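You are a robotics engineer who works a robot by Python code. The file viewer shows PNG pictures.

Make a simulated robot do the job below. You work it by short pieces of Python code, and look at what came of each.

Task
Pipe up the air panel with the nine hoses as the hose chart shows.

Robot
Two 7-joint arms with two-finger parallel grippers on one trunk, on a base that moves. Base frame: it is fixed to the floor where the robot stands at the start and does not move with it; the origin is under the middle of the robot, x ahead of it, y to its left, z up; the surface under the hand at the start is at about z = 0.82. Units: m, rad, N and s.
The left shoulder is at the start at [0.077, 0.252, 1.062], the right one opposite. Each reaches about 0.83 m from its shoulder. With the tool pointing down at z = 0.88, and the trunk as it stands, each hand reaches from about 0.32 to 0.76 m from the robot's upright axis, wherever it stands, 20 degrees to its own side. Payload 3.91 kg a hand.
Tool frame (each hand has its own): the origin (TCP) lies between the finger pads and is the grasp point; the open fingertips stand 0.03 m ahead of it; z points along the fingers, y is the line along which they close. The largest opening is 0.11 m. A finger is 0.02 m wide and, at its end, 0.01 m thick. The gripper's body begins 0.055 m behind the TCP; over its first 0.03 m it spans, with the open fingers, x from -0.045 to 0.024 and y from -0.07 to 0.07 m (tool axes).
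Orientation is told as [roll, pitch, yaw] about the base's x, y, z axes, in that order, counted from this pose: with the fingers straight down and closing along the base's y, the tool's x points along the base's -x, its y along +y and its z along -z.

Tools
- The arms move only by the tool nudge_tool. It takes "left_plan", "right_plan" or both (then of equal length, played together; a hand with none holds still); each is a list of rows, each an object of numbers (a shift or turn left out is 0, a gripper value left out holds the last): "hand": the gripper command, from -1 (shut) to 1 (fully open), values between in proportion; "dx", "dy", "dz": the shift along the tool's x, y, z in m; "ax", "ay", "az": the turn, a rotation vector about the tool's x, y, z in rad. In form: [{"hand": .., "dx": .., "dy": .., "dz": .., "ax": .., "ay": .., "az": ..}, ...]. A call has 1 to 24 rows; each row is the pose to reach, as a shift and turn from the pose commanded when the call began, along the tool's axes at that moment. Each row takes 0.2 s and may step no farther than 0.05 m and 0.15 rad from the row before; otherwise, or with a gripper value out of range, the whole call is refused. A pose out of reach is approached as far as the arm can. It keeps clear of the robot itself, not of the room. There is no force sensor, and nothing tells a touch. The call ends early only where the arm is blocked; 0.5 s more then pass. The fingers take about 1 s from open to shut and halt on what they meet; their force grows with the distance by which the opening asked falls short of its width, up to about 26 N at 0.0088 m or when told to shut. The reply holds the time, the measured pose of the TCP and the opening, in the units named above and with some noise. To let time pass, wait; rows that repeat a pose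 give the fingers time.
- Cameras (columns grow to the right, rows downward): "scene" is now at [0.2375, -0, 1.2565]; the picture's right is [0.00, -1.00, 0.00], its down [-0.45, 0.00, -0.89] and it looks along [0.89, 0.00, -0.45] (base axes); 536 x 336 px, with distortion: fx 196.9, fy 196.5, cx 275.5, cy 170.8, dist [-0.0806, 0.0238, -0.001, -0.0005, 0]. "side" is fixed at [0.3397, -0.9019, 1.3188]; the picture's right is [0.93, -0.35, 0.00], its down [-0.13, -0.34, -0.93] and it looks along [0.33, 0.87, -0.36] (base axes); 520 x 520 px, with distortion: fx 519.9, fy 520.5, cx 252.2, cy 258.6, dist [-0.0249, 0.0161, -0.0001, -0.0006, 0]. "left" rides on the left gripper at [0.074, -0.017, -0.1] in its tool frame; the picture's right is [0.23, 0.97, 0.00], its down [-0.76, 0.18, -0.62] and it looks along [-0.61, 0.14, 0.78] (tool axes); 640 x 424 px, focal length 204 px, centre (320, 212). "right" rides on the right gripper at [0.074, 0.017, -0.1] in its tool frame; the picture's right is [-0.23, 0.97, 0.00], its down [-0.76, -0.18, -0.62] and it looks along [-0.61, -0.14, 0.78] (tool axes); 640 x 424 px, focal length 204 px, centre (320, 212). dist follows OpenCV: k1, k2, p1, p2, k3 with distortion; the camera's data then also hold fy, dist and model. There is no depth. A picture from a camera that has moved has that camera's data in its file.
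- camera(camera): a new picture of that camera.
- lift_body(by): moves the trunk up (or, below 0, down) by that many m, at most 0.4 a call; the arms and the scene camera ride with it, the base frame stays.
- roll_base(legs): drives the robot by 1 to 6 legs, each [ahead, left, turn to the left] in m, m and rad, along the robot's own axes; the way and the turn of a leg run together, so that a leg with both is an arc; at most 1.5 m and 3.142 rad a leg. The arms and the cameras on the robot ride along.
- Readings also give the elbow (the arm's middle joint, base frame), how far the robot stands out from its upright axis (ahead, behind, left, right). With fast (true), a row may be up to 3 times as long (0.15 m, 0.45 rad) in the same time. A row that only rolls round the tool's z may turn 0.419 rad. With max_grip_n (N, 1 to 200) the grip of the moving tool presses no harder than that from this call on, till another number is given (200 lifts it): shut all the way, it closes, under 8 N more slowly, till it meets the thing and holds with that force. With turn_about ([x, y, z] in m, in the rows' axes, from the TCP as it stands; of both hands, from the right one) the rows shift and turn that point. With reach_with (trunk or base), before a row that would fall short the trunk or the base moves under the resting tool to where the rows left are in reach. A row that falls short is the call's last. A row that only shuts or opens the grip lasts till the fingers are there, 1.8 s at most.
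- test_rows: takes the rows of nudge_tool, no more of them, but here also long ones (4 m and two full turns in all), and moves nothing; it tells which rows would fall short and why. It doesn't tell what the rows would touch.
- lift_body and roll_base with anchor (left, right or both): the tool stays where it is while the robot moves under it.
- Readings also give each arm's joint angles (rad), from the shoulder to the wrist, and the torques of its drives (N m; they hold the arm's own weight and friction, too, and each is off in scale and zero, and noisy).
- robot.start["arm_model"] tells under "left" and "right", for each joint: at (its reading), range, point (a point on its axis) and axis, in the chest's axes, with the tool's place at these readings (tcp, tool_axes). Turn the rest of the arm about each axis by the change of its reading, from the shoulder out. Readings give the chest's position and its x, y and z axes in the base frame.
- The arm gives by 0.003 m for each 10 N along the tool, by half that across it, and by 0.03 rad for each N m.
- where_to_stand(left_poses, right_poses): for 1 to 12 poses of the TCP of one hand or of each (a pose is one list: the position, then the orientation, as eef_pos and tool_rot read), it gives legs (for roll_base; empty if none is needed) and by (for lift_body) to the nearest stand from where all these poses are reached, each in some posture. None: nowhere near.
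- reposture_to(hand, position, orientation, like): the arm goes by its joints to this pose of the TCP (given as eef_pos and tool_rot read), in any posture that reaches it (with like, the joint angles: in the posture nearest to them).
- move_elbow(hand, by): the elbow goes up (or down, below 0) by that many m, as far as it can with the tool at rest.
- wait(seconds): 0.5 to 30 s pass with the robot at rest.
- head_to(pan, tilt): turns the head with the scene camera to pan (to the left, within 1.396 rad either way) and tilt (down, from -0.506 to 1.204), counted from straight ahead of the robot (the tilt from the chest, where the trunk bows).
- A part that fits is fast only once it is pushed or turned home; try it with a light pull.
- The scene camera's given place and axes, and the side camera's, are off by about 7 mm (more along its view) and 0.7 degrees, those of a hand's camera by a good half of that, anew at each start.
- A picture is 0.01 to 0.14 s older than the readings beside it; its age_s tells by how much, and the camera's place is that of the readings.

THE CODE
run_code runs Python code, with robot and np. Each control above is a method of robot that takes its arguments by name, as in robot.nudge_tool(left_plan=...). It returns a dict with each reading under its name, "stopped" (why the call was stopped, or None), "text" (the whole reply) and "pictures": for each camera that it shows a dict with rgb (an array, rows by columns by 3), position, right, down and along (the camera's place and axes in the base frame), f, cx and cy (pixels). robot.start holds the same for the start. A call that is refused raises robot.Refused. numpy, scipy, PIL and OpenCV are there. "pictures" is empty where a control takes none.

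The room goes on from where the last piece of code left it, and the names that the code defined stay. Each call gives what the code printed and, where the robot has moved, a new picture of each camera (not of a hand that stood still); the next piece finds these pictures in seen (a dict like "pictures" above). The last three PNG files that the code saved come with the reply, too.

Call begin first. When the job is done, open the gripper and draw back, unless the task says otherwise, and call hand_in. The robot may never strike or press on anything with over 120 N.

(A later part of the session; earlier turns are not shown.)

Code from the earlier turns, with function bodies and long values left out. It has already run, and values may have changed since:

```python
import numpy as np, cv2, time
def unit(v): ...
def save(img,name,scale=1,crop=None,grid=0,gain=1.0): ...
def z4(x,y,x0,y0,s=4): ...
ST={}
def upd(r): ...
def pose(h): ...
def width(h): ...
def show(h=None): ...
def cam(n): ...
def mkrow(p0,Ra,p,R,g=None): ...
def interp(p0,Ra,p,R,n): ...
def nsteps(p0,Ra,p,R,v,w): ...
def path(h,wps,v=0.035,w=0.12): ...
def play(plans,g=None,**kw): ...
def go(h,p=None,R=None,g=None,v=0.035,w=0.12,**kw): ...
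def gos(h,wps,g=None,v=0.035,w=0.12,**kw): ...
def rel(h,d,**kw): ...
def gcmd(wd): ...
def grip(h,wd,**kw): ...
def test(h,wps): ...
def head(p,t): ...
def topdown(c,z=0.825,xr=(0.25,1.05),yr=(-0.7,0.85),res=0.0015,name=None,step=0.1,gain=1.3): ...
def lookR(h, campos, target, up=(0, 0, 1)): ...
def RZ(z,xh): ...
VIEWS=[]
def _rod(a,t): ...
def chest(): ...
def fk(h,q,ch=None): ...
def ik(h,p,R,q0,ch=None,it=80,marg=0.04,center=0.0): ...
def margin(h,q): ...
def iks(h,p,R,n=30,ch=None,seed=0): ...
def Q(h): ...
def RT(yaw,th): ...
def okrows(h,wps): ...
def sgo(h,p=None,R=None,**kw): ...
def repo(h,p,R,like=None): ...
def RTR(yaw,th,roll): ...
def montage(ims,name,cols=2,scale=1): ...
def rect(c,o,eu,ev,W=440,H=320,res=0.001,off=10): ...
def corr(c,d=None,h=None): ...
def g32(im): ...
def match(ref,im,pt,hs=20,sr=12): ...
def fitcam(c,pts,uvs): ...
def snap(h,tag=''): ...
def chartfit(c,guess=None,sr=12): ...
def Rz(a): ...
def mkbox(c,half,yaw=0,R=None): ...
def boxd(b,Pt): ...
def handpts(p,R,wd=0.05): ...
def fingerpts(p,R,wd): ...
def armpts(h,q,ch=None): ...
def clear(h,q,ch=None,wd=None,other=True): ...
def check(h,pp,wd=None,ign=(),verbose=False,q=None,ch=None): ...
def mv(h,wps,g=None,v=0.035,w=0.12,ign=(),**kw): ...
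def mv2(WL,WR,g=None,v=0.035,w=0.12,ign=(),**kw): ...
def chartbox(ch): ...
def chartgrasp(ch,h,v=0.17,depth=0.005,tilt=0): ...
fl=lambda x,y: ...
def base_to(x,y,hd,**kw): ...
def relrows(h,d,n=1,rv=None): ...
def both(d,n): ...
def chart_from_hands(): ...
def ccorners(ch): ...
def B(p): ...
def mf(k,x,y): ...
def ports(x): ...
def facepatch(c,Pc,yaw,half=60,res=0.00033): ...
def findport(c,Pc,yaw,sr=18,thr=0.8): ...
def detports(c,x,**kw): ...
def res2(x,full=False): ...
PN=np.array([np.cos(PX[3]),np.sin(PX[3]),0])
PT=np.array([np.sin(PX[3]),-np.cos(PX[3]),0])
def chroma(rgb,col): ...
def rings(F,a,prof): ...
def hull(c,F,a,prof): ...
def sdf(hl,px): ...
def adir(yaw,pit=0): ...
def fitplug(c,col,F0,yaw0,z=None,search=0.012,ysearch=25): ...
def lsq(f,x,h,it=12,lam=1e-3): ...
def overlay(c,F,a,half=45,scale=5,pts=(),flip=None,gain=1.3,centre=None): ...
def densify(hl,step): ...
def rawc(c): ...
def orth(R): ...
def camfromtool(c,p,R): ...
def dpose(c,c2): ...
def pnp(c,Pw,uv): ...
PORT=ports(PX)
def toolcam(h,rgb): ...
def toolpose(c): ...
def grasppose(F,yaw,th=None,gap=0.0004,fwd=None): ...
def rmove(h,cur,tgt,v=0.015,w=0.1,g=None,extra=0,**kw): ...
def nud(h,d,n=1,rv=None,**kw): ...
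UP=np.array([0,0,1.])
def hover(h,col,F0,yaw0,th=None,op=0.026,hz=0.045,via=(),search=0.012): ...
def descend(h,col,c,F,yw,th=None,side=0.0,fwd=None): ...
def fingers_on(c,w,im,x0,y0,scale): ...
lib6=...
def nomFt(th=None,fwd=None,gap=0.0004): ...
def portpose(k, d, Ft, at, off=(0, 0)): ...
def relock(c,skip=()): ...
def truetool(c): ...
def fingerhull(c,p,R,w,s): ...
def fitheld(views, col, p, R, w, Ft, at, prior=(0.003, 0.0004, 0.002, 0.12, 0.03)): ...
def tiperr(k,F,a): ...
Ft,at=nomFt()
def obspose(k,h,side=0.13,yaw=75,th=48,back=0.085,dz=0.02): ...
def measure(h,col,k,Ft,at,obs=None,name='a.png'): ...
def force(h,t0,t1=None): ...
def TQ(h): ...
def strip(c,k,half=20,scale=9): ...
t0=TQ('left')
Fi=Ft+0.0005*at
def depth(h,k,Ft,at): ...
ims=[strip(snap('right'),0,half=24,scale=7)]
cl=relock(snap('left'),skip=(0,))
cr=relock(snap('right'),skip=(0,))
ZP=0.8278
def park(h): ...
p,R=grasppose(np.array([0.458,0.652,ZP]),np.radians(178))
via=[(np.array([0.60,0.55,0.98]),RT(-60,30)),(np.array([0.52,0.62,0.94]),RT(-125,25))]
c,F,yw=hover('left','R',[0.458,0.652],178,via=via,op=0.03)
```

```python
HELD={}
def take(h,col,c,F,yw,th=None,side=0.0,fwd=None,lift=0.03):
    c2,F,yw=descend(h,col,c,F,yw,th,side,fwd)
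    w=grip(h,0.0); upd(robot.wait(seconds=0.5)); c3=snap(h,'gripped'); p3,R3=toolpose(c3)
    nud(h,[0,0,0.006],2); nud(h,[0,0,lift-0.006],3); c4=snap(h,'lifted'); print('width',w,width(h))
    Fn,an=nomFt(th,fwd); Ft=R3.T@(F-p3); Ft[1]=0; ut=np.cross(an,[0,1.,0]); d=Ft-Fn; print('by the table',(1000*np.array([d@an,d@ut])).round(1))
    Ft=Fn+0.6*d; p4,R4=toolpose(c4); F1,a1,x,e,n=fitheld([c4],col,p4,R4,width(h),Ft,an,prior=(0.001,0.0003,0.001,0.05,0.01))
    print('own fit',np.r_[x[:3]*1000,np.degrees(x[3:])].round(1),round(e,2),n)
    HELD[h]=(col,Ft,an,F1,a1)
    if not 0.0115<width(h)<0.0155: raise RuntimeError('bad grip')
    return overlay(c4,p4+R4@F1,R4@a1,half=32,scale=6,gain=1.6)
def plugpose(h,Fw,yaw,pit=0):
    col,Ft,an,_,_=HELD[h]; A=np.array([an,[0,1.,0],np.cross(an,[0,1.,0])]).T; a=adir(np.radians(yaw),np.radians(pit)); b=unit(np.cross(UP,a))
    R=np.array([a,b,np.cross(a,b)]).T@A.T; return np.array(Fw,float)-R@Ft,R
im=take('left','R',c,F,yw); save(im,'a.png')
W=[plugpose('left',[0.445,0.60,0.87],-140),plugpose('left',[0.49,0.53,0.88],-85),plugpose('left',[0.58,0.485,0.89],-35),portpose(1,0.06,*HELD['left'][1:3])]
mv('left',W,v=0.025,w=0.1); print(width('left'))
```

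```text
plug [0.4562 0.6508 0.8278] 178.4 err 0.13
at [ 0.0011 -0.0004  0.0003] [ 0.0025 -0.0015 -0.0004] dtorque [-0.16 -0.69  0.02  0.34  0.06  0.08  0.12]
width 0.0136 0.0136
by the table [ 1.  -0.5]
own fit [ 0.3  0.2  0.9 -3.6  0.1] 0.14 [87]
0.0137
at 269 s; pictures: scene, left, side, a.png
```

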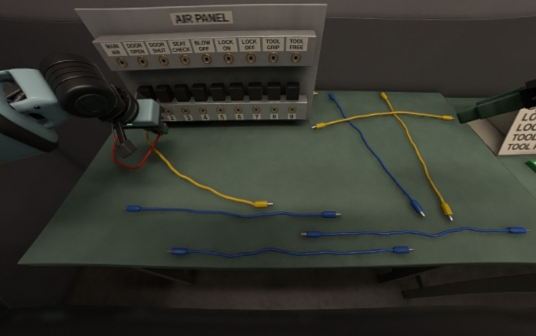

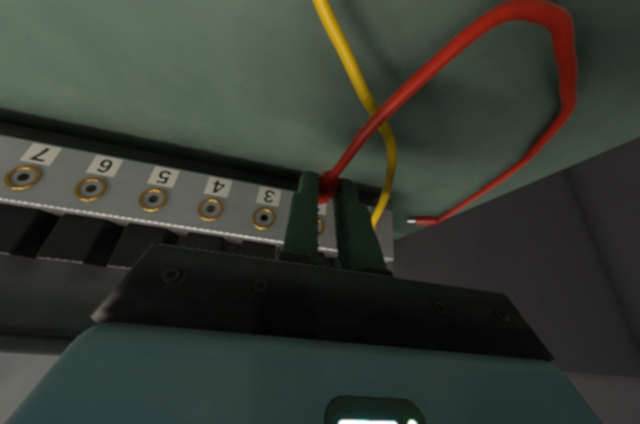

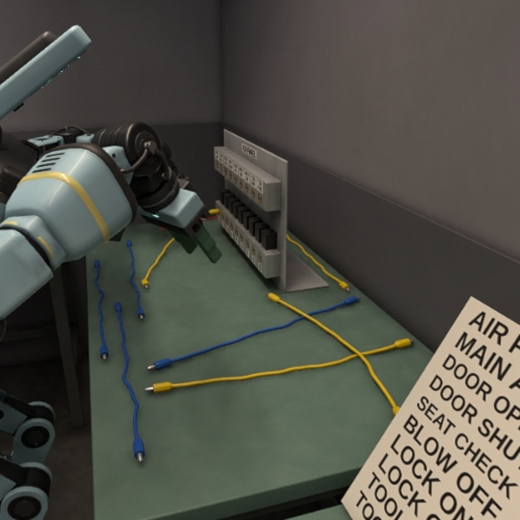

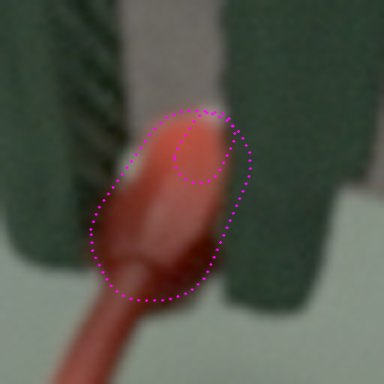

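```python
lib7 = r'''
DONE={}
def tooln(h,skip):
    c=relock(snap(h),skip=skip); return c,truetool(c)
def align(h,k,obs=None,off=(0,0),name='a.png',refit=True):
    col,Ft,an,F1,a1=HELD[h]; skip=tuple(DONE)+(k,)
    c,cur=tooln(h,skip)
    if refit:
        F1,a1,x,e,n=fitheld([c],col,*cur,width(h),Ft,an,prior=(0.001,0.0003,0.001,0.05,0.01)); print('own fit',np.r_[x[:3]*1000,np.degrees(x[3:])].round(1),round(e,2),n)
    im=overlay(c,cur[0]+cur[1]@F1,cur[1]@a1,half=32,scale=6,gain=1.6,pts=[PORT[k]])
    a2=unit(an+0.5*(a1-an)); F2=F1+0.013*(a1-a2); a2[1]=0; a2=unit(a2); HELD[h]=(col,Ft,an,F2,a2)
    for d in(0.024,0.0165):
        rmove(h,cur,portpose(k,d,F2,a2,off),v=0.012); c,cur=tooln(h,skip); e=tiperr(k,cur[0]+cur[1]@F2,cur[1]@a2); print('tip mm (in,right,up)',(1000*e).round(1),'lock',c.get('lock',(0,))[0])
    if np.hypot(e[1]-off[0],e[2]-off[1])>0.0005:
        nud(h,-0.8*((e[1]-off[0])*PT+(e[2]-off[1])*UP),1); c,cur=tooln(h,skip); e=tiperr(k,cur[0]+cur[1]@F2,cur[1]@a2); print('tip mm (in,right,up)',(1000*e).round(1))
    if name: montage([im,overlay(c,cur[0]+cur[1]@F2,cur[1]@a2,half=32,scale=6,gain=1.6,pts=[PORT[k]])],name)
    return e
def push(h,k):
    col,Ft,an,F2,a2=HELD[h]; skip=tuple(DONE)+(k,); t0=TQ(h); log=[]; cmd=0
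    def st():
        c,cur=tooln(h,skip); e=1000*tiperr(k,cur[0]+cur[1]@F2,cur[1]@a2); f=force(h,t0); log.append('%.1f:%.1f/%.0fN'%(cmd*1000,e[0],f[0])); return e,f
    e0,f=st(); ok=False; prev=e0[0]
    for i in range(14):
        s=0.003; nud(h,s*PN,1); cmd+=s; e,f=st(); lag=e0[0]+cmd*1000-e[0]
        if e[0]<3.5 and lag>3.0: print('MISSED',log); nud(h,-cmd*PN,2); return False
        if e[0]>10.5 and lag>8 and e[0]-prev<0.6 and f[0]>14: ok=True; break
        if f[0]>30 or lag>16: break
        prev=e[0]
    dh=e[0]; back=max(0,lag-1)/1000; nud(h,-back*PN,3); cmd-=back; e,f=st(); pull=0
    if ok:
        for i in range(4):
            nud(h,-0.0015*PN,1); cmd-=0.0015; pull+=0.0015; e,f=st()
            if f[0]<-3.5 or e[0]<dh-1.5: break
        ok=e[0]>dh-1.0; nud(h,(pull-0.001)*PN,1)
    print('HOME' if ok else 'NOT HOME',log,'side',e[1:].round(1),'w',width(h)); return ok
def release(h,k,name='b.png'):
    col=HELD[h][0]; grip(h,0.028); nud(h,-0.012*PN+0.03*UP,3); nud(h,-0.03*PN+0.02*UP,2); DONE[k]=col; HELD.pop(h)
    c=relock(snap(h),skip=tuple(DONE)); im=overlay(c,PORT[k],PN,half=32,scale=6,gain=1.4)
    if name: save(im,name)
    return im
'''
open('lib7.py','w').write(lib7); exec(lib7); DONE[0]='Y'
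align('left',1); ok=push('left',1)
if ok: release('left',1)
```

```text
own fit [-0.3  0.1 -0.2 -4.8 -0. ] 0.08 [99]
tip mm (in,right,up) [-11.3   0.3  -0.1] lock 4
tip mm (in,right,up) [-3.5 -0.4  1.8] lock 4
tip mm (in,right,up) [-2.6  0.4  0.6]
HOME ['0.0:-2.6/0N', '3.0:-0.6/-0N', '6.0:2.0/0N', '9.0:4.3/5N', '12.0:6.4/5N', '15.0:7.5/9N', '18.0:8.5/12N', '21.0:12.1/10N', '24.0:13.1/16N', '27.0:13.6/23N', '17.3:13.6/3N', '15.8:12.8/-3N', '14.3:13.5/-5N'] side [-0.1 -0.7] w 0.0136
at 280 s; pictures: scene, left, side, a.png, b.png
```

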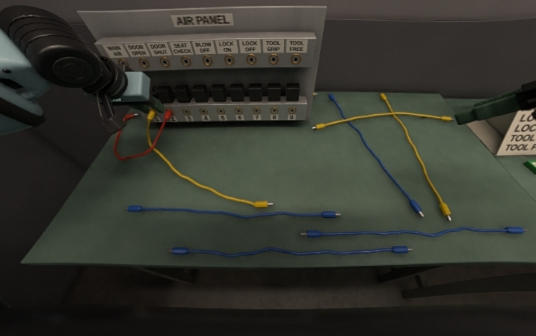

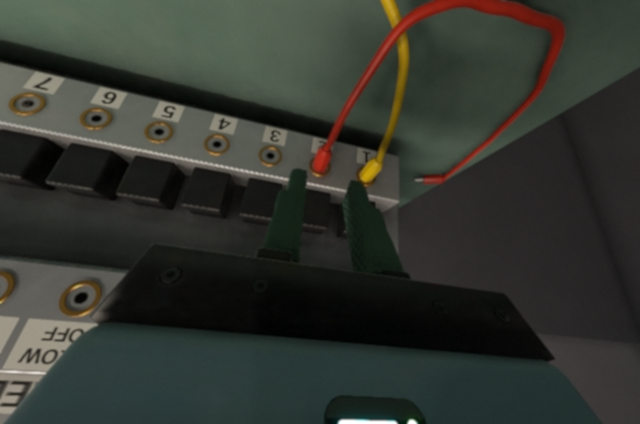

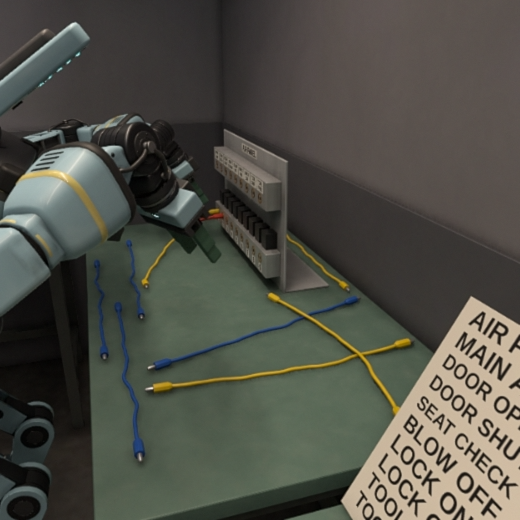

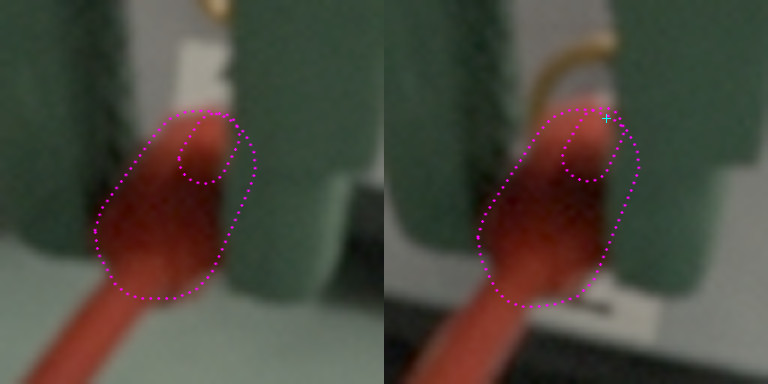

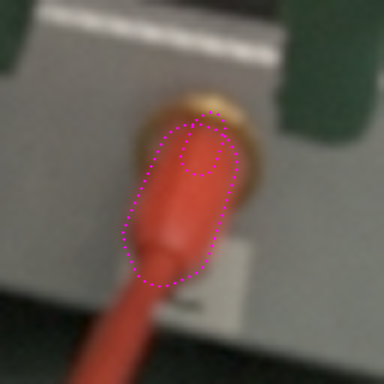

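```python
def mapview(name='m.png',pan=0.0,tilt=0.95,yr=(-0.5,0.75),res=0.00125):
    head(pan,tilt); s=snap('scene'); topdown(s,z=0.826,xr=(0.3,0.98),yr=yr,res=res,step=0.05 if res<0.0011 else 0.1,name=name); return s
c,F,yw=hover('left','B',[0.487,0.531],87,via=[(np.array([0.58,0.50,0.98]),RT(30,30)),(np.array([0.52,0.50,0.95]),RT(70,30))],op=0.03)
save(overlay(c,F,adir(yw),half=60,scale=3),'c.png')
im=take('left','B',c,F,yw)
W=[plugpose('left',[0.58,0.50,0.88],55),plugpose('left',[0.65,0.44,0.895],15),portpose(2,0.055,*HELD['left'][1:3])]
mv('left',W,v=0.025,w=0.1); print(width('left'))
align('left',2); ok=push('left',2)
if ok: release('left',2)
```

```text
plug [0.4891 0.5276 0.8278] 87.3 err 0.08 q [ 2.457  0.969 -2.011  2.274  1.468 -1.831  2.84 ]
plug [0.4903 0.5254 0.8278] 87.6 err 0.14
at [0.0001 0.0011 0.0003] [ 0.0001  0.0008 -0.0008] dtorque [-0.7   0.79 -0.04  0.28 -0.07  0.04  0.04]
width 0.0128 0.0128
by the table [-1.4  0.4]
own fit [ 0.4 -1.2  0.6 -6.  -0.6] 0.21 [75]
0.0128
own fit [ 0.6 -0.8  0.3 -3.9 -0.3] 0.13 [74]
tip mm (in,right,up) [-11.6   0.1  -1.4] lock 4
tip mm (in,right,up) [-3.   1.   0.3] lock 4
tip mm (in,right,up) [-3.7  0.3  0.4]
HOME ['0.0:-3.7/0N', '3.0:-1.4/1N', '6.0:0.6/3N', '9.0:3.8/3N', '12.0:5.7/6N', '15.0:6.6/11N', '18.0:9.4/11N', '21.0:11.2/13N', '24.0:11.7/19N', '16.4:11.9/2N', '14.9:11.8/-2N', '13.4:12.1/-6N'] side [ 0.9 -0.5] w 0.0128
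at 303 s; pictures: scene, left, side, c.png, a.png, b.png
```

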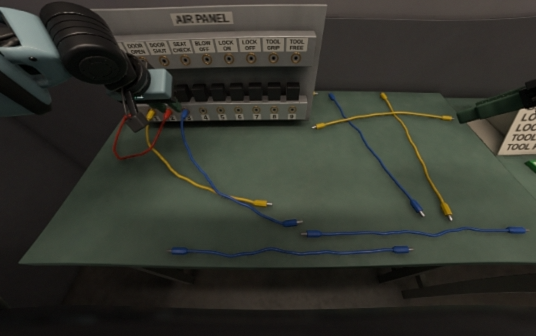

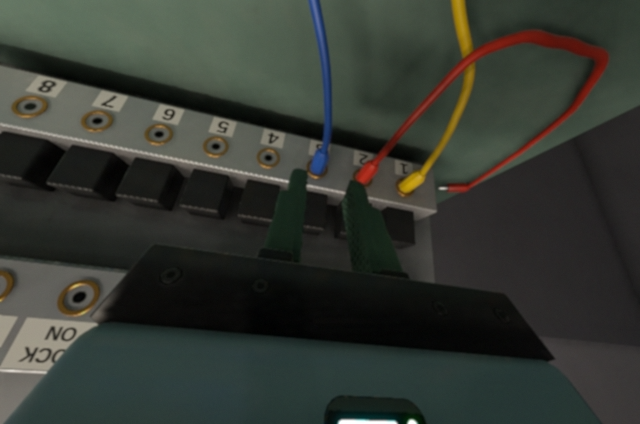

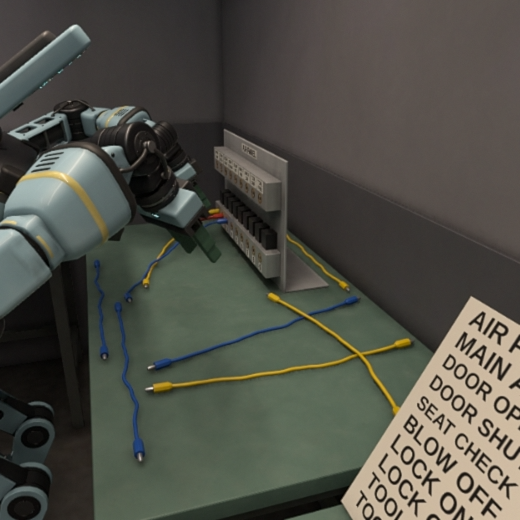

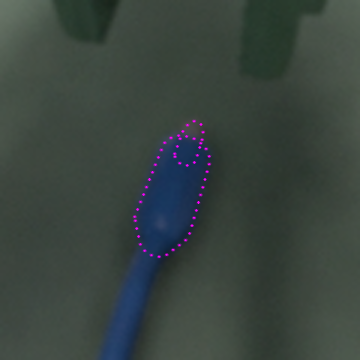

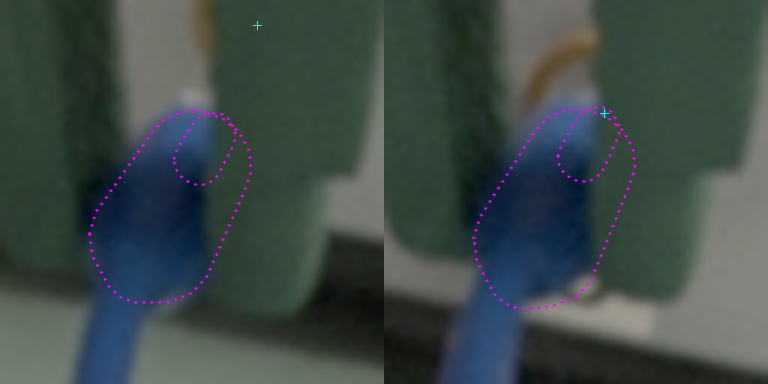

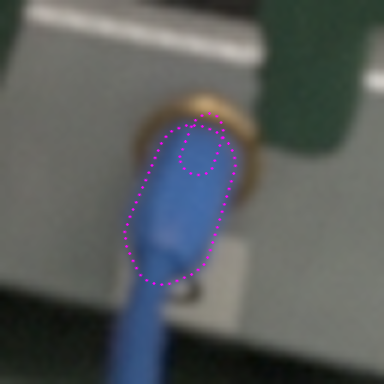

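```python
lib7=lib7.replace('prior=(0.001,0.0003,0.001,0.05,0.01)','prior=(0.001,0.00008,0.001,0.025,0.003)'); _d=dict(DONE); exec(lib7); DONE.update(_d); open('lib7.py','w').write(lib7)
p,R=grasppose(np.array([0.392,0.403,ZP]),np.radians(87))
via=[(np.array([0.56,0.42,0.99]),RT(30,30)),(np.array([0.45,0.40,0.96]),RT(70,30))]
print(test('left',via+[(p+0.045*UP,R),(p,R)]))
print(test('right',[(np.array([0.5,0.15,1.0]),RT(60,30)),(p+0.045*UP,R),(p,R)]))
print(test('right',[(np.array([0.5,0.15,1.0]),RT(30,30)),portpose(3,-0.01,*nomFt())]))
```

```text
left hand would fall short: row 3, 4 (row 3: joint 1, 7 at its end (1 is at the shoulder); short by 0.054 m and 0.192 rad; another posture of the arm reaches the last pose; with reach_with the robot looks for a place from which the rows are in reach)
every row is in reach
right hand would fall short: row 2 (row 2: the arm would meet the robot's body; short by 0.081 m and 0.14 rad; no clear posture reaches the last pose from here; it does with the base 0.071 m ahead and 0.071 to the left; it does with the tool turned by [0.297, -0.384, 0.192] rad about the base axes; with reach_with the robot looks for a place from which the rows are in reach)
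at 303 s; pictures: scene, side
```

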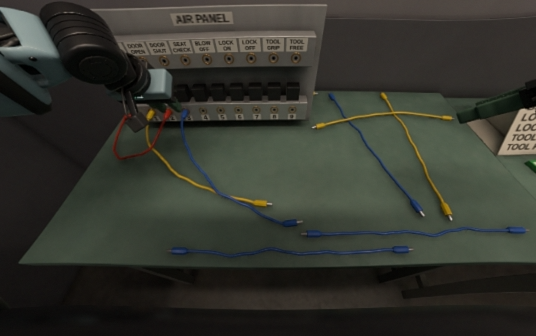

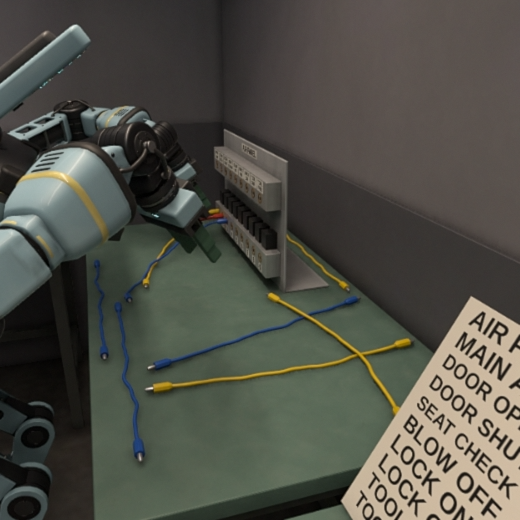

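```python
mv('left',(np.array([0.60,0.47,0.99]),RT(20,30)))
base_to(0.0,0.08,-0.055)
c,F,yw=hover('left','B',[0.392,0.403],87,via=[(np.array([0.45,0.39,0.96]),RT(70,30))],op=0.03)
save(overlay(c,F,adir(yw),half=60,scale=3),'c.png')
im=take('left','B',c,F,yw)
W=[plugpose('left',[0.50,0.41,0.89],55),plugpose('left',[0.62,0.39,0.90],15),portpose(3,0.055,*HELD['left'][1:3])]
mv('left',W,v=0.025,w=0.1); print(width('left'))
align('left',3); ok=push('left',3)
if ok: release('left',3)
```

```text
base [0.0017, 0.0796, -0.056] None head pan, tilt: [0.0, 0.949]
plug [0.3907 0.3975 0.8278] 86.5 err 0.09 q [ 2.459  0.951 -2.026  2.349  1.48  -1.826  2.929]
plug [0.3897 0.3969 0.8278] 87.3 err 0.13
at [0.0003 0.0017 0.0001] [-0.001   0.0031 -0.0008] dtorque [-0.34 -0.11 -0.44  0.01 -0.09 -0.07  0.14]
width 0.0133 0.0002
by the table [-1.9 -0.1]
own fit [-0.3 -0.  -1.   0.4  0. ] 0.47 [9]
Traceback (most recent call last):
  File "code58", line 6, in <module>
    im=take('left','B',c,F,yw)
  File "code54", line 11, in take
    if not 0.0115<width(h)<0.0155: raise RuntimeError('bad grip')
                                   ^^^^^^^^^^^^^^^^^^^^^^^^^^^^^^
RuntimeError: bad grip
at 314 s; pictures: scene, right, left, side, c.png
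```

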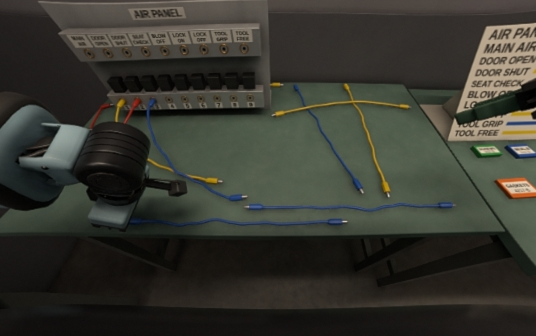

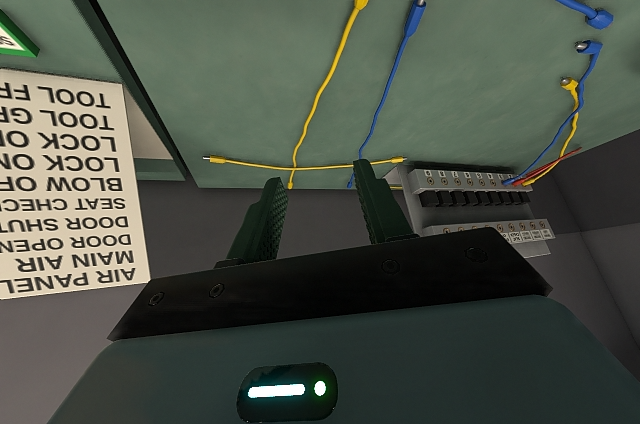

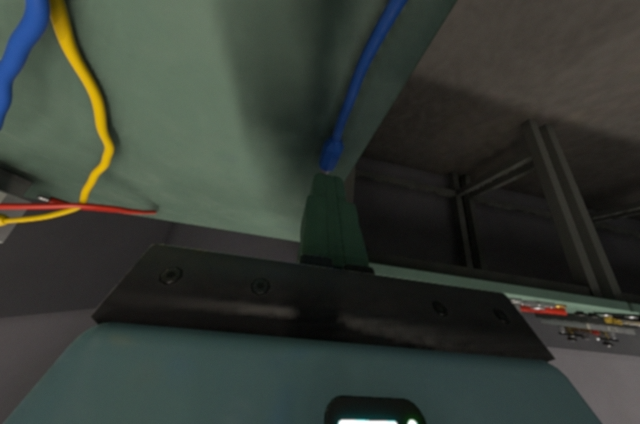

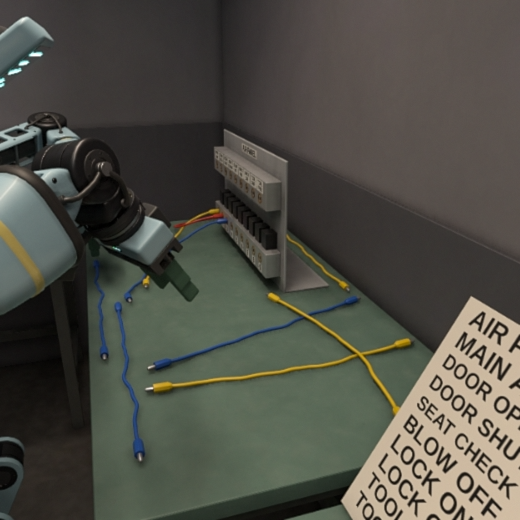

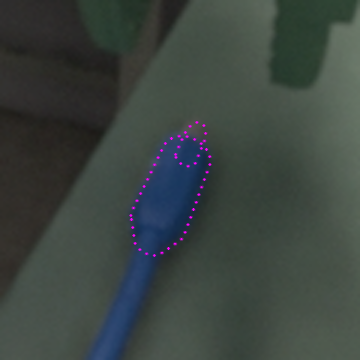

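```python
gs=[v for v in VIEWS if v['tag']=='gripped']; print(len(gs))
montage([save(c_,None,6,(295,150,360,215),gain=2.2)[::-1,::-1] for c_ in gs],'a.png',3)
c=VIEWS[-1]; F,yw,e=fitplug(c,'B',F,yw); print(F,np.degrees(yw),e)
```

```text
5
[0.3869 0.401  0.8278] 87.52317460879301 0.1461306979018186
at 314 s; pictures: a.png
```

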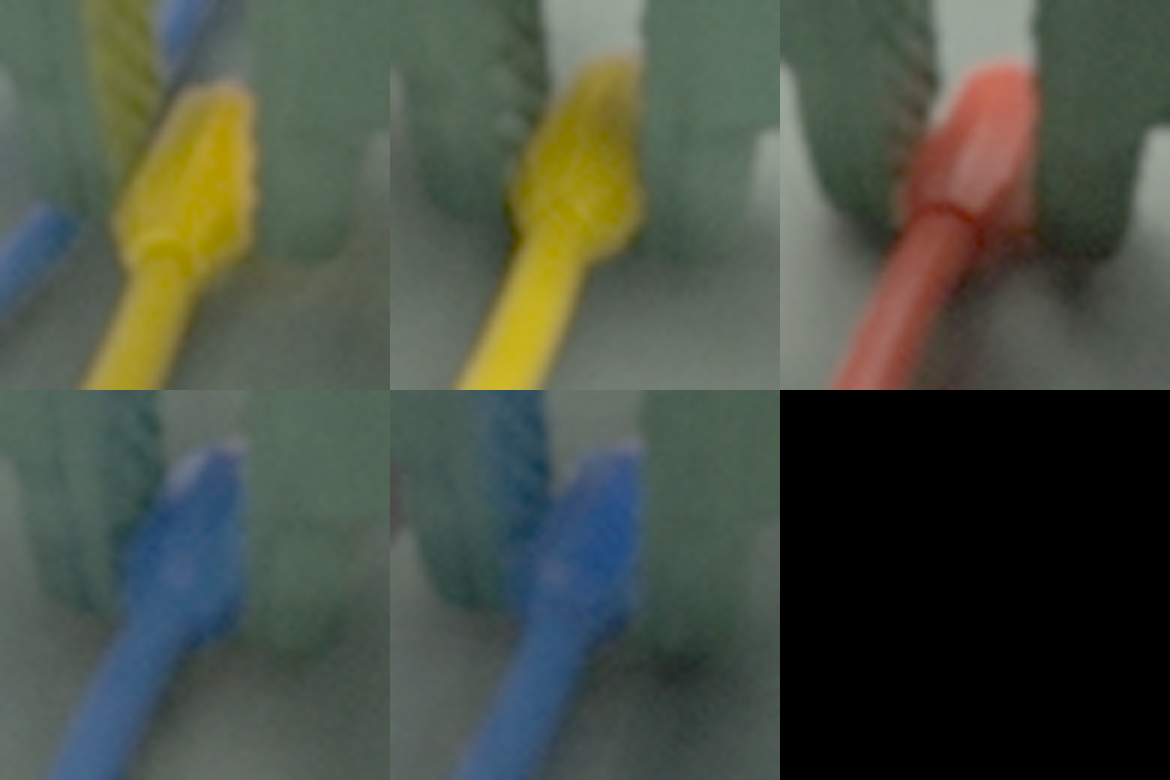

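```python
SLIPS=2
def pick(h,col,F0,yaw0,via=(),op=0.03,th=None,side=0.0,search=0.012,tries=3,name='c.png',fwd=None):
    global SLIPS
    for t in range(tries):
        c,F,yw=hover(h,col,F0,yaw0,th=th,via=via if t==0 else (),op=op,search=search); im0=overlay(c,F,adir(yw),half=48,scale=4)
        try:
            im=take(h,col,c,F,yw,th=th,side=side,fwd=fwd)
            if name: montage([im0,im],name)
            return F,yw
        except RuntimeError as e:
            if 'bad grip' not in str(e): raise
            print('slipped or bad grip, width',width(h))
            if width(h)>0.002: montage([im0],name); raise
            SLIPS+=1; grip(h,op); nud(h,[0,0,0.015],1); c=snap(h); F0,yw,e=fitplug(c,col,F,yw,search=0.02,ysearch=40); yaw0=np.degrees(yw)
            if e>0.3: raise
    raise RuntimeError('no grip')
def plugin(h,k,W=(),v=0.025):
    mv(h,list(W)+[portpose(k,0.055,*HELD[h][1:3])],v=v,w=0.1)
    if not 0.0115<width(h)<0.0155: raise RuntimeError('lost the plug')
    align(h,k,name='a.png'); ok=push(h,k)
    if ok: release(h,k)
    return ok
grip('left',0.03)
pick('left','B',F,np.degrees(yw))
plugin('left',3,[plugpose('left',[0.50,0.41,0.89],55),plugpose('left',[0.62,0.39,0.90],15)])
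```

```text
plug [0.3894 0.4014 0.8278] 87.3 err 0.14 q [ 2.468  0.953 -2.035  2.367  1.491 -1.822  2.953]
plug [0.3887 0.3982 0.8278] 87.8 err 0.13
STOPPED: stopped in row 2 (left hand): the arm was blocked; the commanded pose is now the measured one
at [ 0.0008  0.0004 -0.0002] [ 0.0019 -0.0002 -0.0015] dtorque [ 0.25 -0.84 -0.33  0.25  0.02 -0.03 -0.05]
width 0.0132 0.0132
by the table [1.4 0.5]
own fit [ 0.   0.   0.1 -6.  -0.1] 0.12 [77]
own fit [ 4.8 -0.  -1.5 -3.4 -0. ] 0.21 [80]
tip mm (in,right,up) [-11.8  -2.3  -0.1] lock 4
tip mm (in,right,up) [-2.5  0.9  0.1] lock 4
tip mm (in,right,up) [-2.1 -0.1  0. ]
HOME ['0.0:-2.1/0N', '3.0:1.5/-0N', '6.0:2.8/1N', '9.0:4.9/4N', '12.0:8.4/5N', '15.0:10.1/4N', '18.0:11.5/7N', '21.0:12.4/12N', '24.0:14.8/12N', '27.0:16.1/15N', '30.0:16.6/21N', '19.7:17.0/1N', '18.2:16.8/-5N'] side [-0.1 -1.6] w 0.0132
at 337 s; pictures: scene, left, side, c.png, a.png, b.png
```

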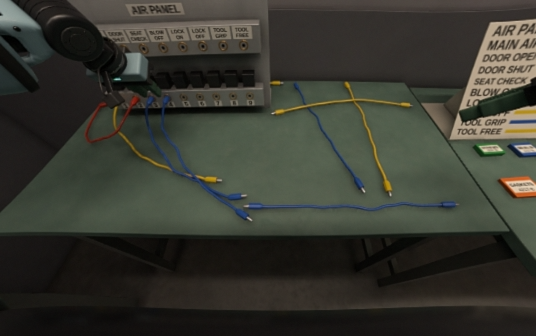

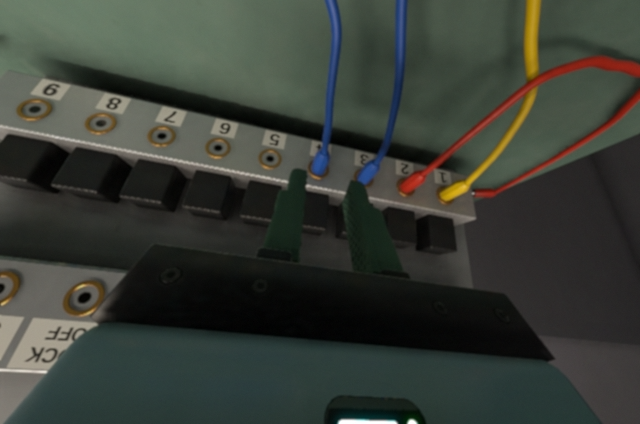

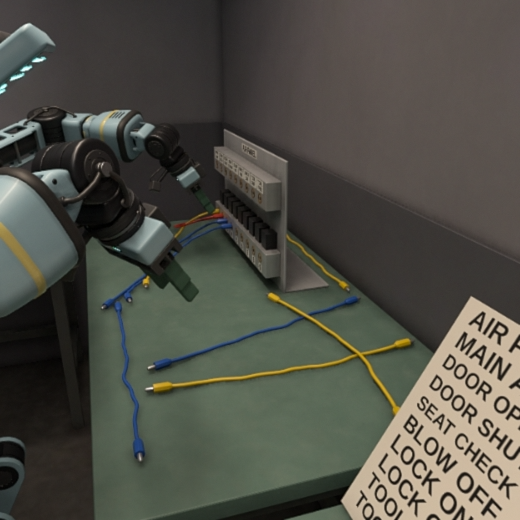

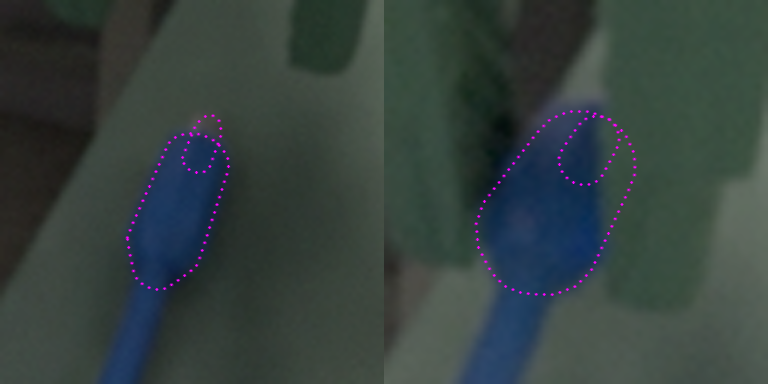

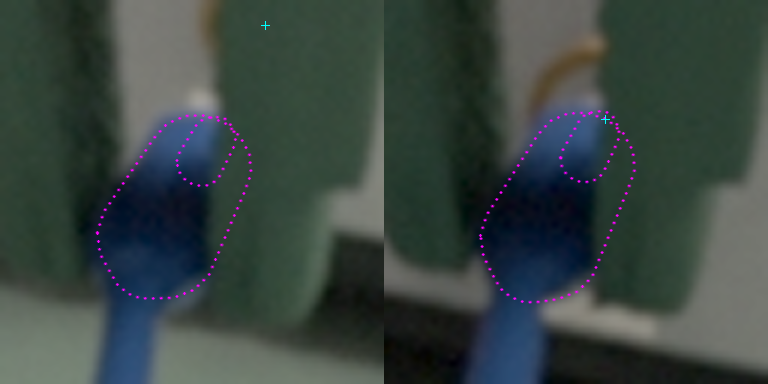

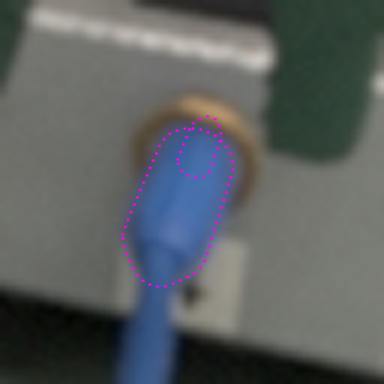

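```python
lib7=lib7.replace('prior=(0.001,0.00008,0.001,0.025,0.003)','prior=(0.0004,0.00008,0.001,0.025,0.003)'); _d=dict(DONE); exec(lib7); DONE.update(_d); open('lib7.py','w').write(lib7)
park('left'); base_to(0.06,0.12,-0.055); s=mapview(res=0.001)
```

```text
base [0.0616, 0.1177, -0.058] None head pan, tilt: [0.0, 0.949]
at 341 s; pictures: scene, right, left, side, m.png
```

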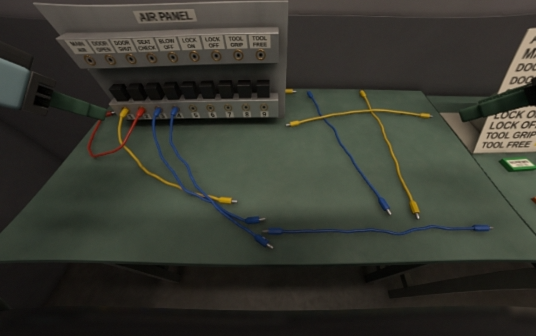

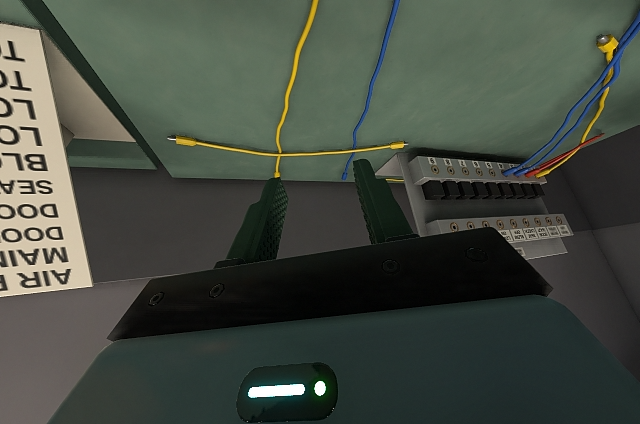

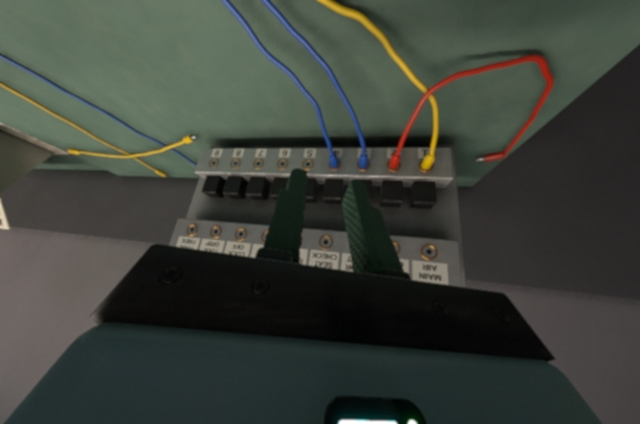

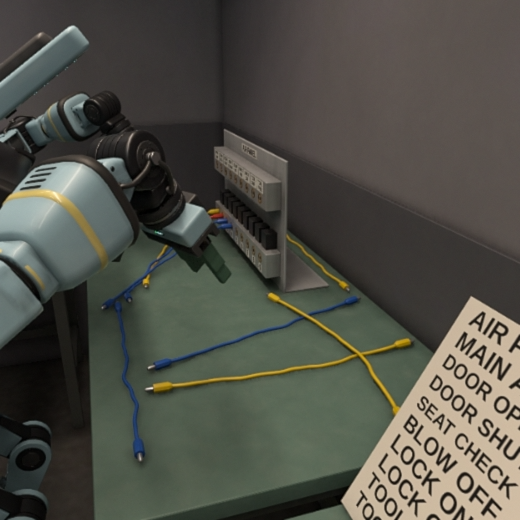

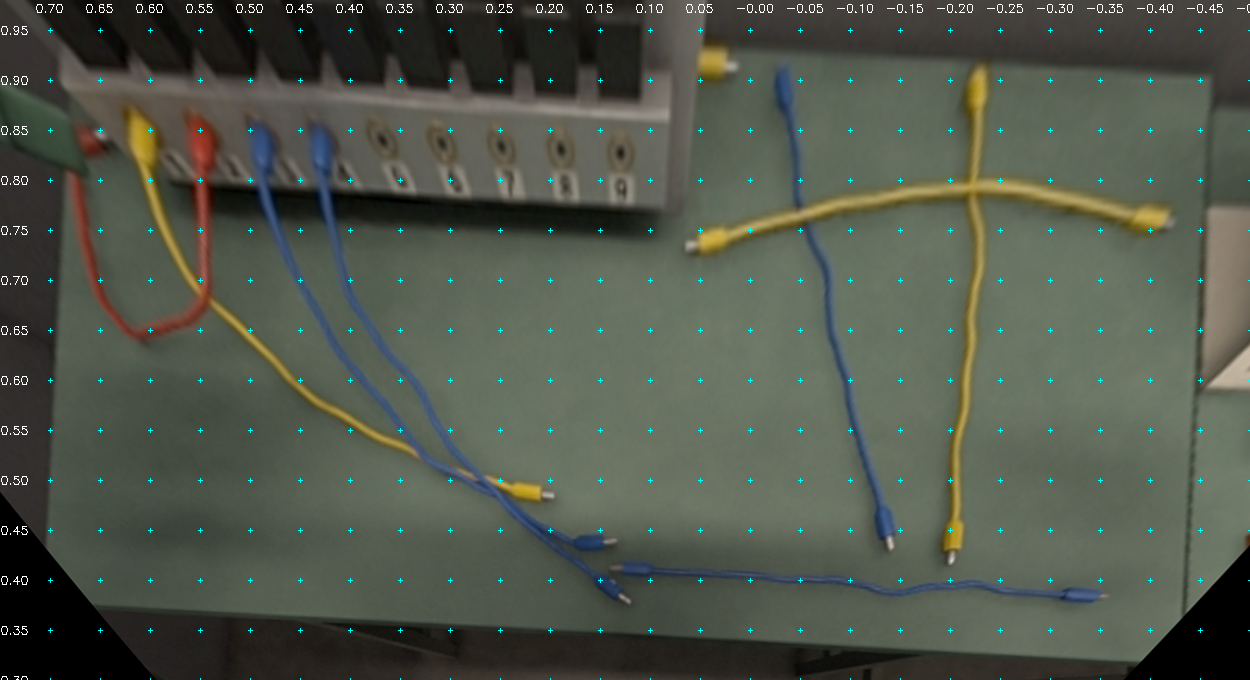

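```python
mv('left',(B([0.57,0.37,1.10]),RT(-5,40))); show('left')
def base_ok(x,y,hd):
    bx,by,bh=ST['robot x, y, heading']; cp,cR=chest(); ok=True
    for t in np.linspace(0.2,1,5):
        R=Rz((hd-bh)*t); c=np.array([bx+(x-bx)*t,by+(y-by)*t,0])+R@(cp-[bx,by,0])
        for h in('left','right'):
            bad={k:round(v,3) for k,v in clear(h,Q(h),(c,R@cR),other=False).items() if v<(0.035 if k.startswith('arm') else 0.02)}
            if bad: print('base path too near',h,bad); ok=False
    return ok
def sbase(x,y,hd=-0.055,**kw):
    if not base_ok(x,y,hd): raise RuntimeError('base move not made')
    return base_to(x,y,hd,**kw)
sbase(0.08,0.25)
p,R=grasppose(np.array([0.412,0.123,ZP]),np.radians(87))
print(test('right',[(np.array([0.46,0.05,0.97]),RT(60,30)),(p+0.045*UP,R),(p,R),(np.array([0.5,0.22,0.92]),RT(55,30)),(np.array([0.6,0.3,0.92]),RT(15,30)),portpose(4,-0.012,*nomFt())]))
```

```text
left [0.6535, 0.4559, 1.0986] [0.001, -0.698, -0.088] w 0.0285 q [2.658, 1.162, -1.689, 1.854, 1.443, -1.319, 0.686] elbow [0.3047, 0.6503, 1.1477]
base [0.0748, 0.2511, -0.057] None head pan, tilt: [0.0, 0.949]
every row is in reach
at 345 s; pictures: scene, right, left, side
```

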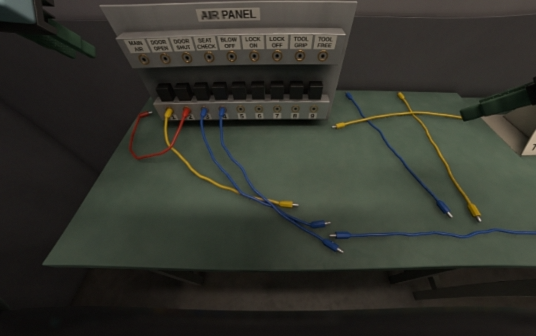

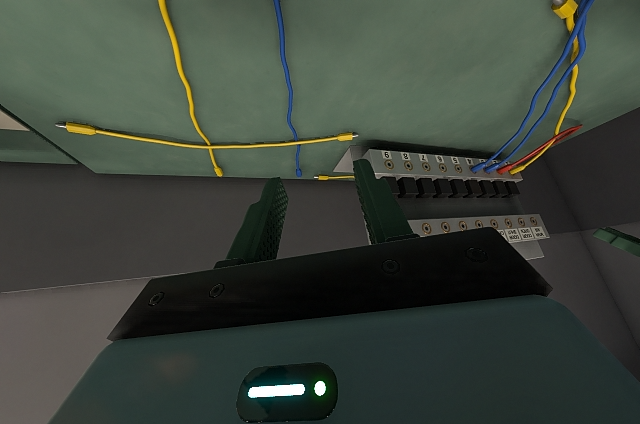

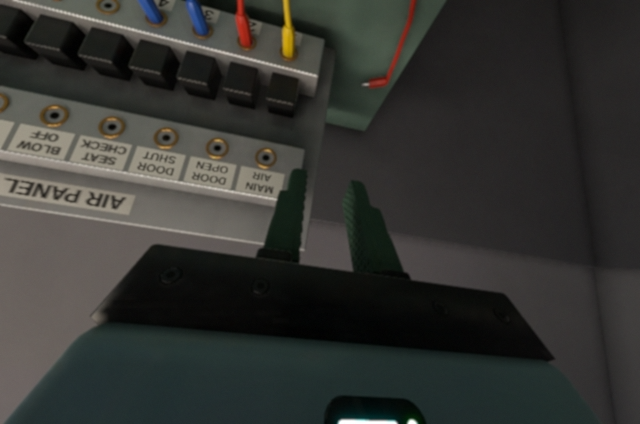

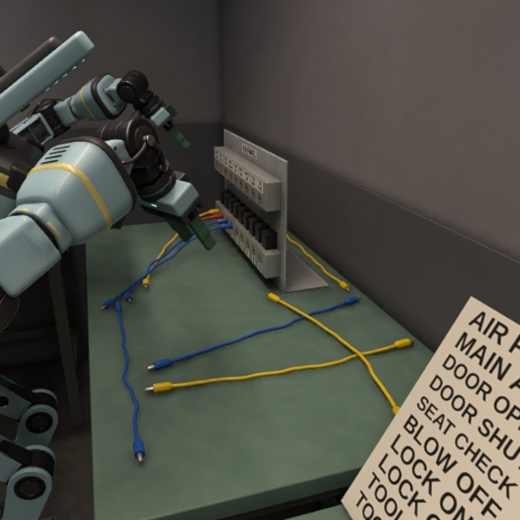

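```python
pick('right','B',[0.412,0.123],87,via=[(np.array([0.46,0.05,0.97]),RT(60,30))],op=0.024,search=0.008)
plugin('right',4,[plugpose('right',[0.50,0.125,0.875],70),plugpose('right',[0.62,0.17,0.885],55),plugpose('right',[0.67,0.29,0.895],25)])
```

```text
plug [0.4096 0.1264 0.8278] 87.8 err 0.16 q [ 1.824  1.063 -1.29   2.471  1.595 -1.18  -0.206]
plug [0.4101 0.1268 0.8278] 86.0 err 0.18
at [ 0.001  -0.0007 -0.0001] [ 0.0006 -0.0012 -0.0015] dtorque [-1.13  0.17 -1.13  0.58  0.36 -0.44  0.11]
width 0.0136 0.0136
by the table [ 0.7 -0. ]
own fit [ 0.4 -0.1  1.2 -2.4  0.1] 0.16 [99]
own fit [ 3.7  0.   0.  -4.   0. ] 0.31 [97]
tip mm (in,right,up) [-10.8   1.5  -1. ] lock 3
tip mm (in,right,up) [-3.3 -0.6  0. ] lock 3
tip mm (in,right,up) [-3.1 -0.9  0.4]
HOME ['0.0:-3.1/0N', '3.0:-0.9/-1N', '6.0:2.8/2N', '9.0:3.5/8N', '12.0:4.0/11N', '15.0:9.7/5N', '18.0:10.8/9N', '21.0:13.8/11N', '24.0:15.0/13N', '27.0:15.8/19N', '30.0:16.0/24N', '20.1:15.9/5N', '18.6:15.6/1N', '17.1:16.0/-2N', '15.6:15.8/-5N'] side [-0.1 -1.2] w 0.0136
at 370 s; pictures: scene, right, side, c.png, a.png, b.png
```

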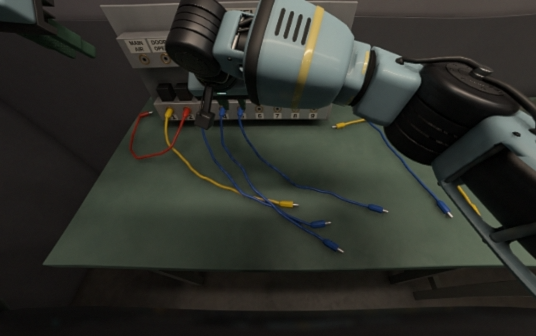

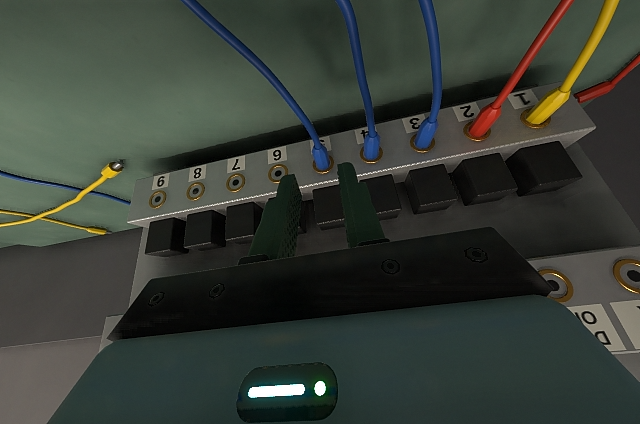

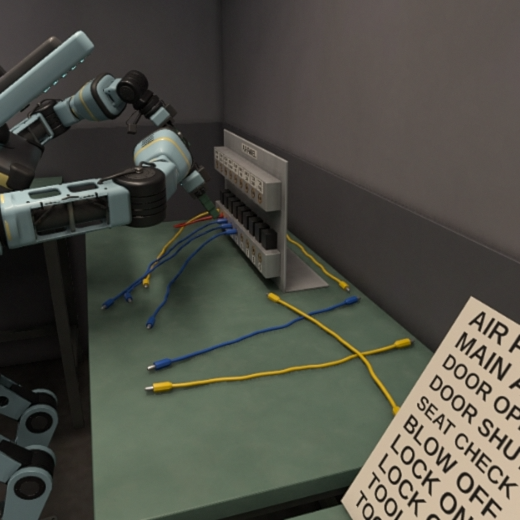

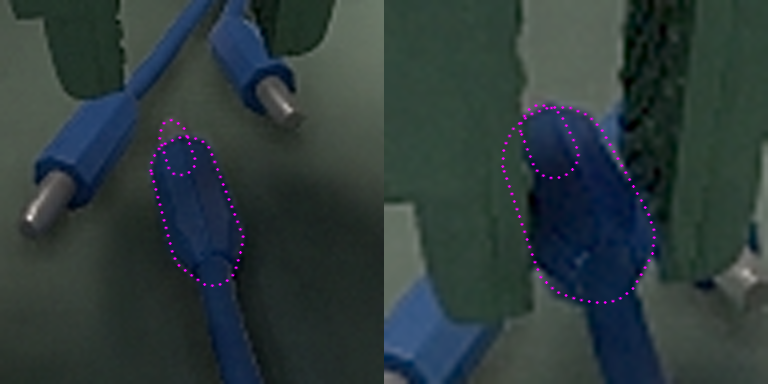

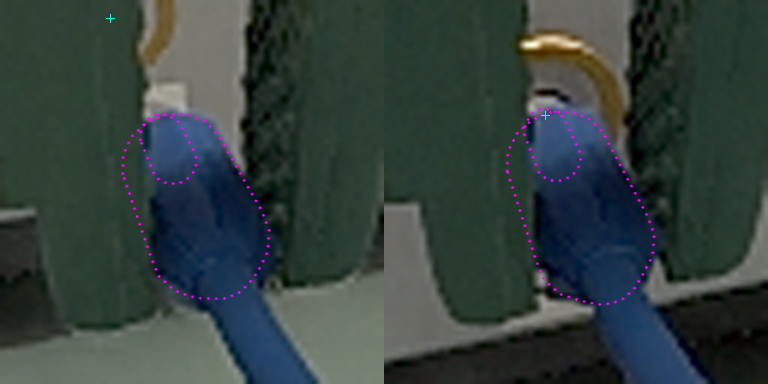

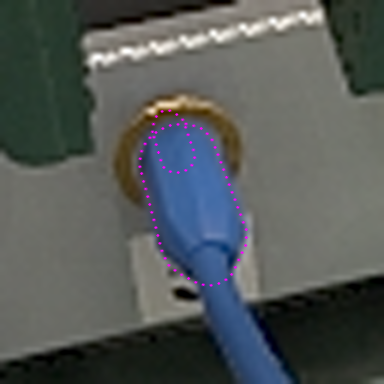

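```python
def lsqp(f,x,h,prior,it=12):
    x=np.array(x,float); h=np.array(h,float); Pm=np.diag(h/np.array(prior))
    for _ in range(it):
        r=f(x); w=1/np.sqrt(1+(r/0.35)**2); J=np.stack([(f(x+np.eye(len(x))[i]*h[i])-f(x-np.eye(len(x))[i]*h[i]))/2 for i in range(len(x))],1)*w[:,None]
        J=np.r_[J,0.6*Pm]; rr=np.r_[r*w,0.6*x/np.array(prior)]
        d=-np.linalg.solve(J.T@J,J.T@rr); d=d*min(1,4/max(np.abs(d).max(),1e-9)); x=x+d*h
        if np.abs(d).max()<0.05: break
    return x,float(np.sqrt(np.mean(f(x)**2)))
src=lib6.replace("for c,px,val,b in data if len(px)]+[0.3*x/np.array(prior)])","for c,px,val,b in data if len(px)])").replace("x,e=lsq(f,x,[0.0002,0.0002,0.0002,0.01,0.01])","x,e=lsqp(f,x,[0.0002,0.0002,0.0002,0.01,0.01],prior)")
lib6=src; exec(lib6); open('lib6.py','w').write(lib6)
def chroma(rgb,col):
    f=rgb.astype(np.float32); s=f.sum(2)+12; R,G,B_=f[...,0],f[...,1],f[...,2]
    if col=='Y': return np.clip(((R-B_)/s-0.10)/0.28,0,1)
    if col=='B': return np.clip(((B_-R)/s-0.045)/0.20,0,1)
    return np.clip(((R-G)/s-0.02)/0.33,0,1)
PRI=(0.0003,0.00005,0.001,0.012,0.002)
Fn,an=nomFt(); ims=[]
for c_,col in zip([v for v in VIEWS if v['tag']=='lifted'],'YYRBBBB'):
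    p4,R4=toolpose(c_)
    try:
        F1,a1,x,e,n=fitheld([c_],col,p4,R4,0.0134,Fn,an,prior=PRI); print(col,c_['h'],np.r_[x[:3]*1000,np.degrees(x[3:])].round(1),round(e,2),n,'tip up',round(1000*((F1+0.013*a1-Fn)@np.cross(an,[0,1.,0])),1))
        ims.append(overlay(c_,p4+R4@F1,R4@a1,half=25,scale=6,gain=1.8))
    except Exception as e: print(e)
montage(ims,'a.png',4)
```

```text
Y left [-0.1 -0.  -4.  -0.6 -0. ] 0.28 [124] tip up -4.3
Y left [-0.  -0.  -2.9 -0.6 -0. ] 0.69 [108] tip up -3.1
R left [ 0.   0.   0.5 -0.2 -0. ] 0.17 [86] tip up 0.4
B left [ 0.  -0.  -0.8 -0.2 -0. ] 0.21 [93] tip up -0.8
B left [-0.1 -0.  -6.1 -0.4 -0. ] 0.55 [142] tip up -6.3
B left [ 0.   0.   0.3 -0.2 -0. ] 0.11 [89] tip up 0.2
B right [ 0.  -0.   1.2  0.1 -0. ] 0.15 [96] tip up 1.2
at 370 s; pictures: a.png
```

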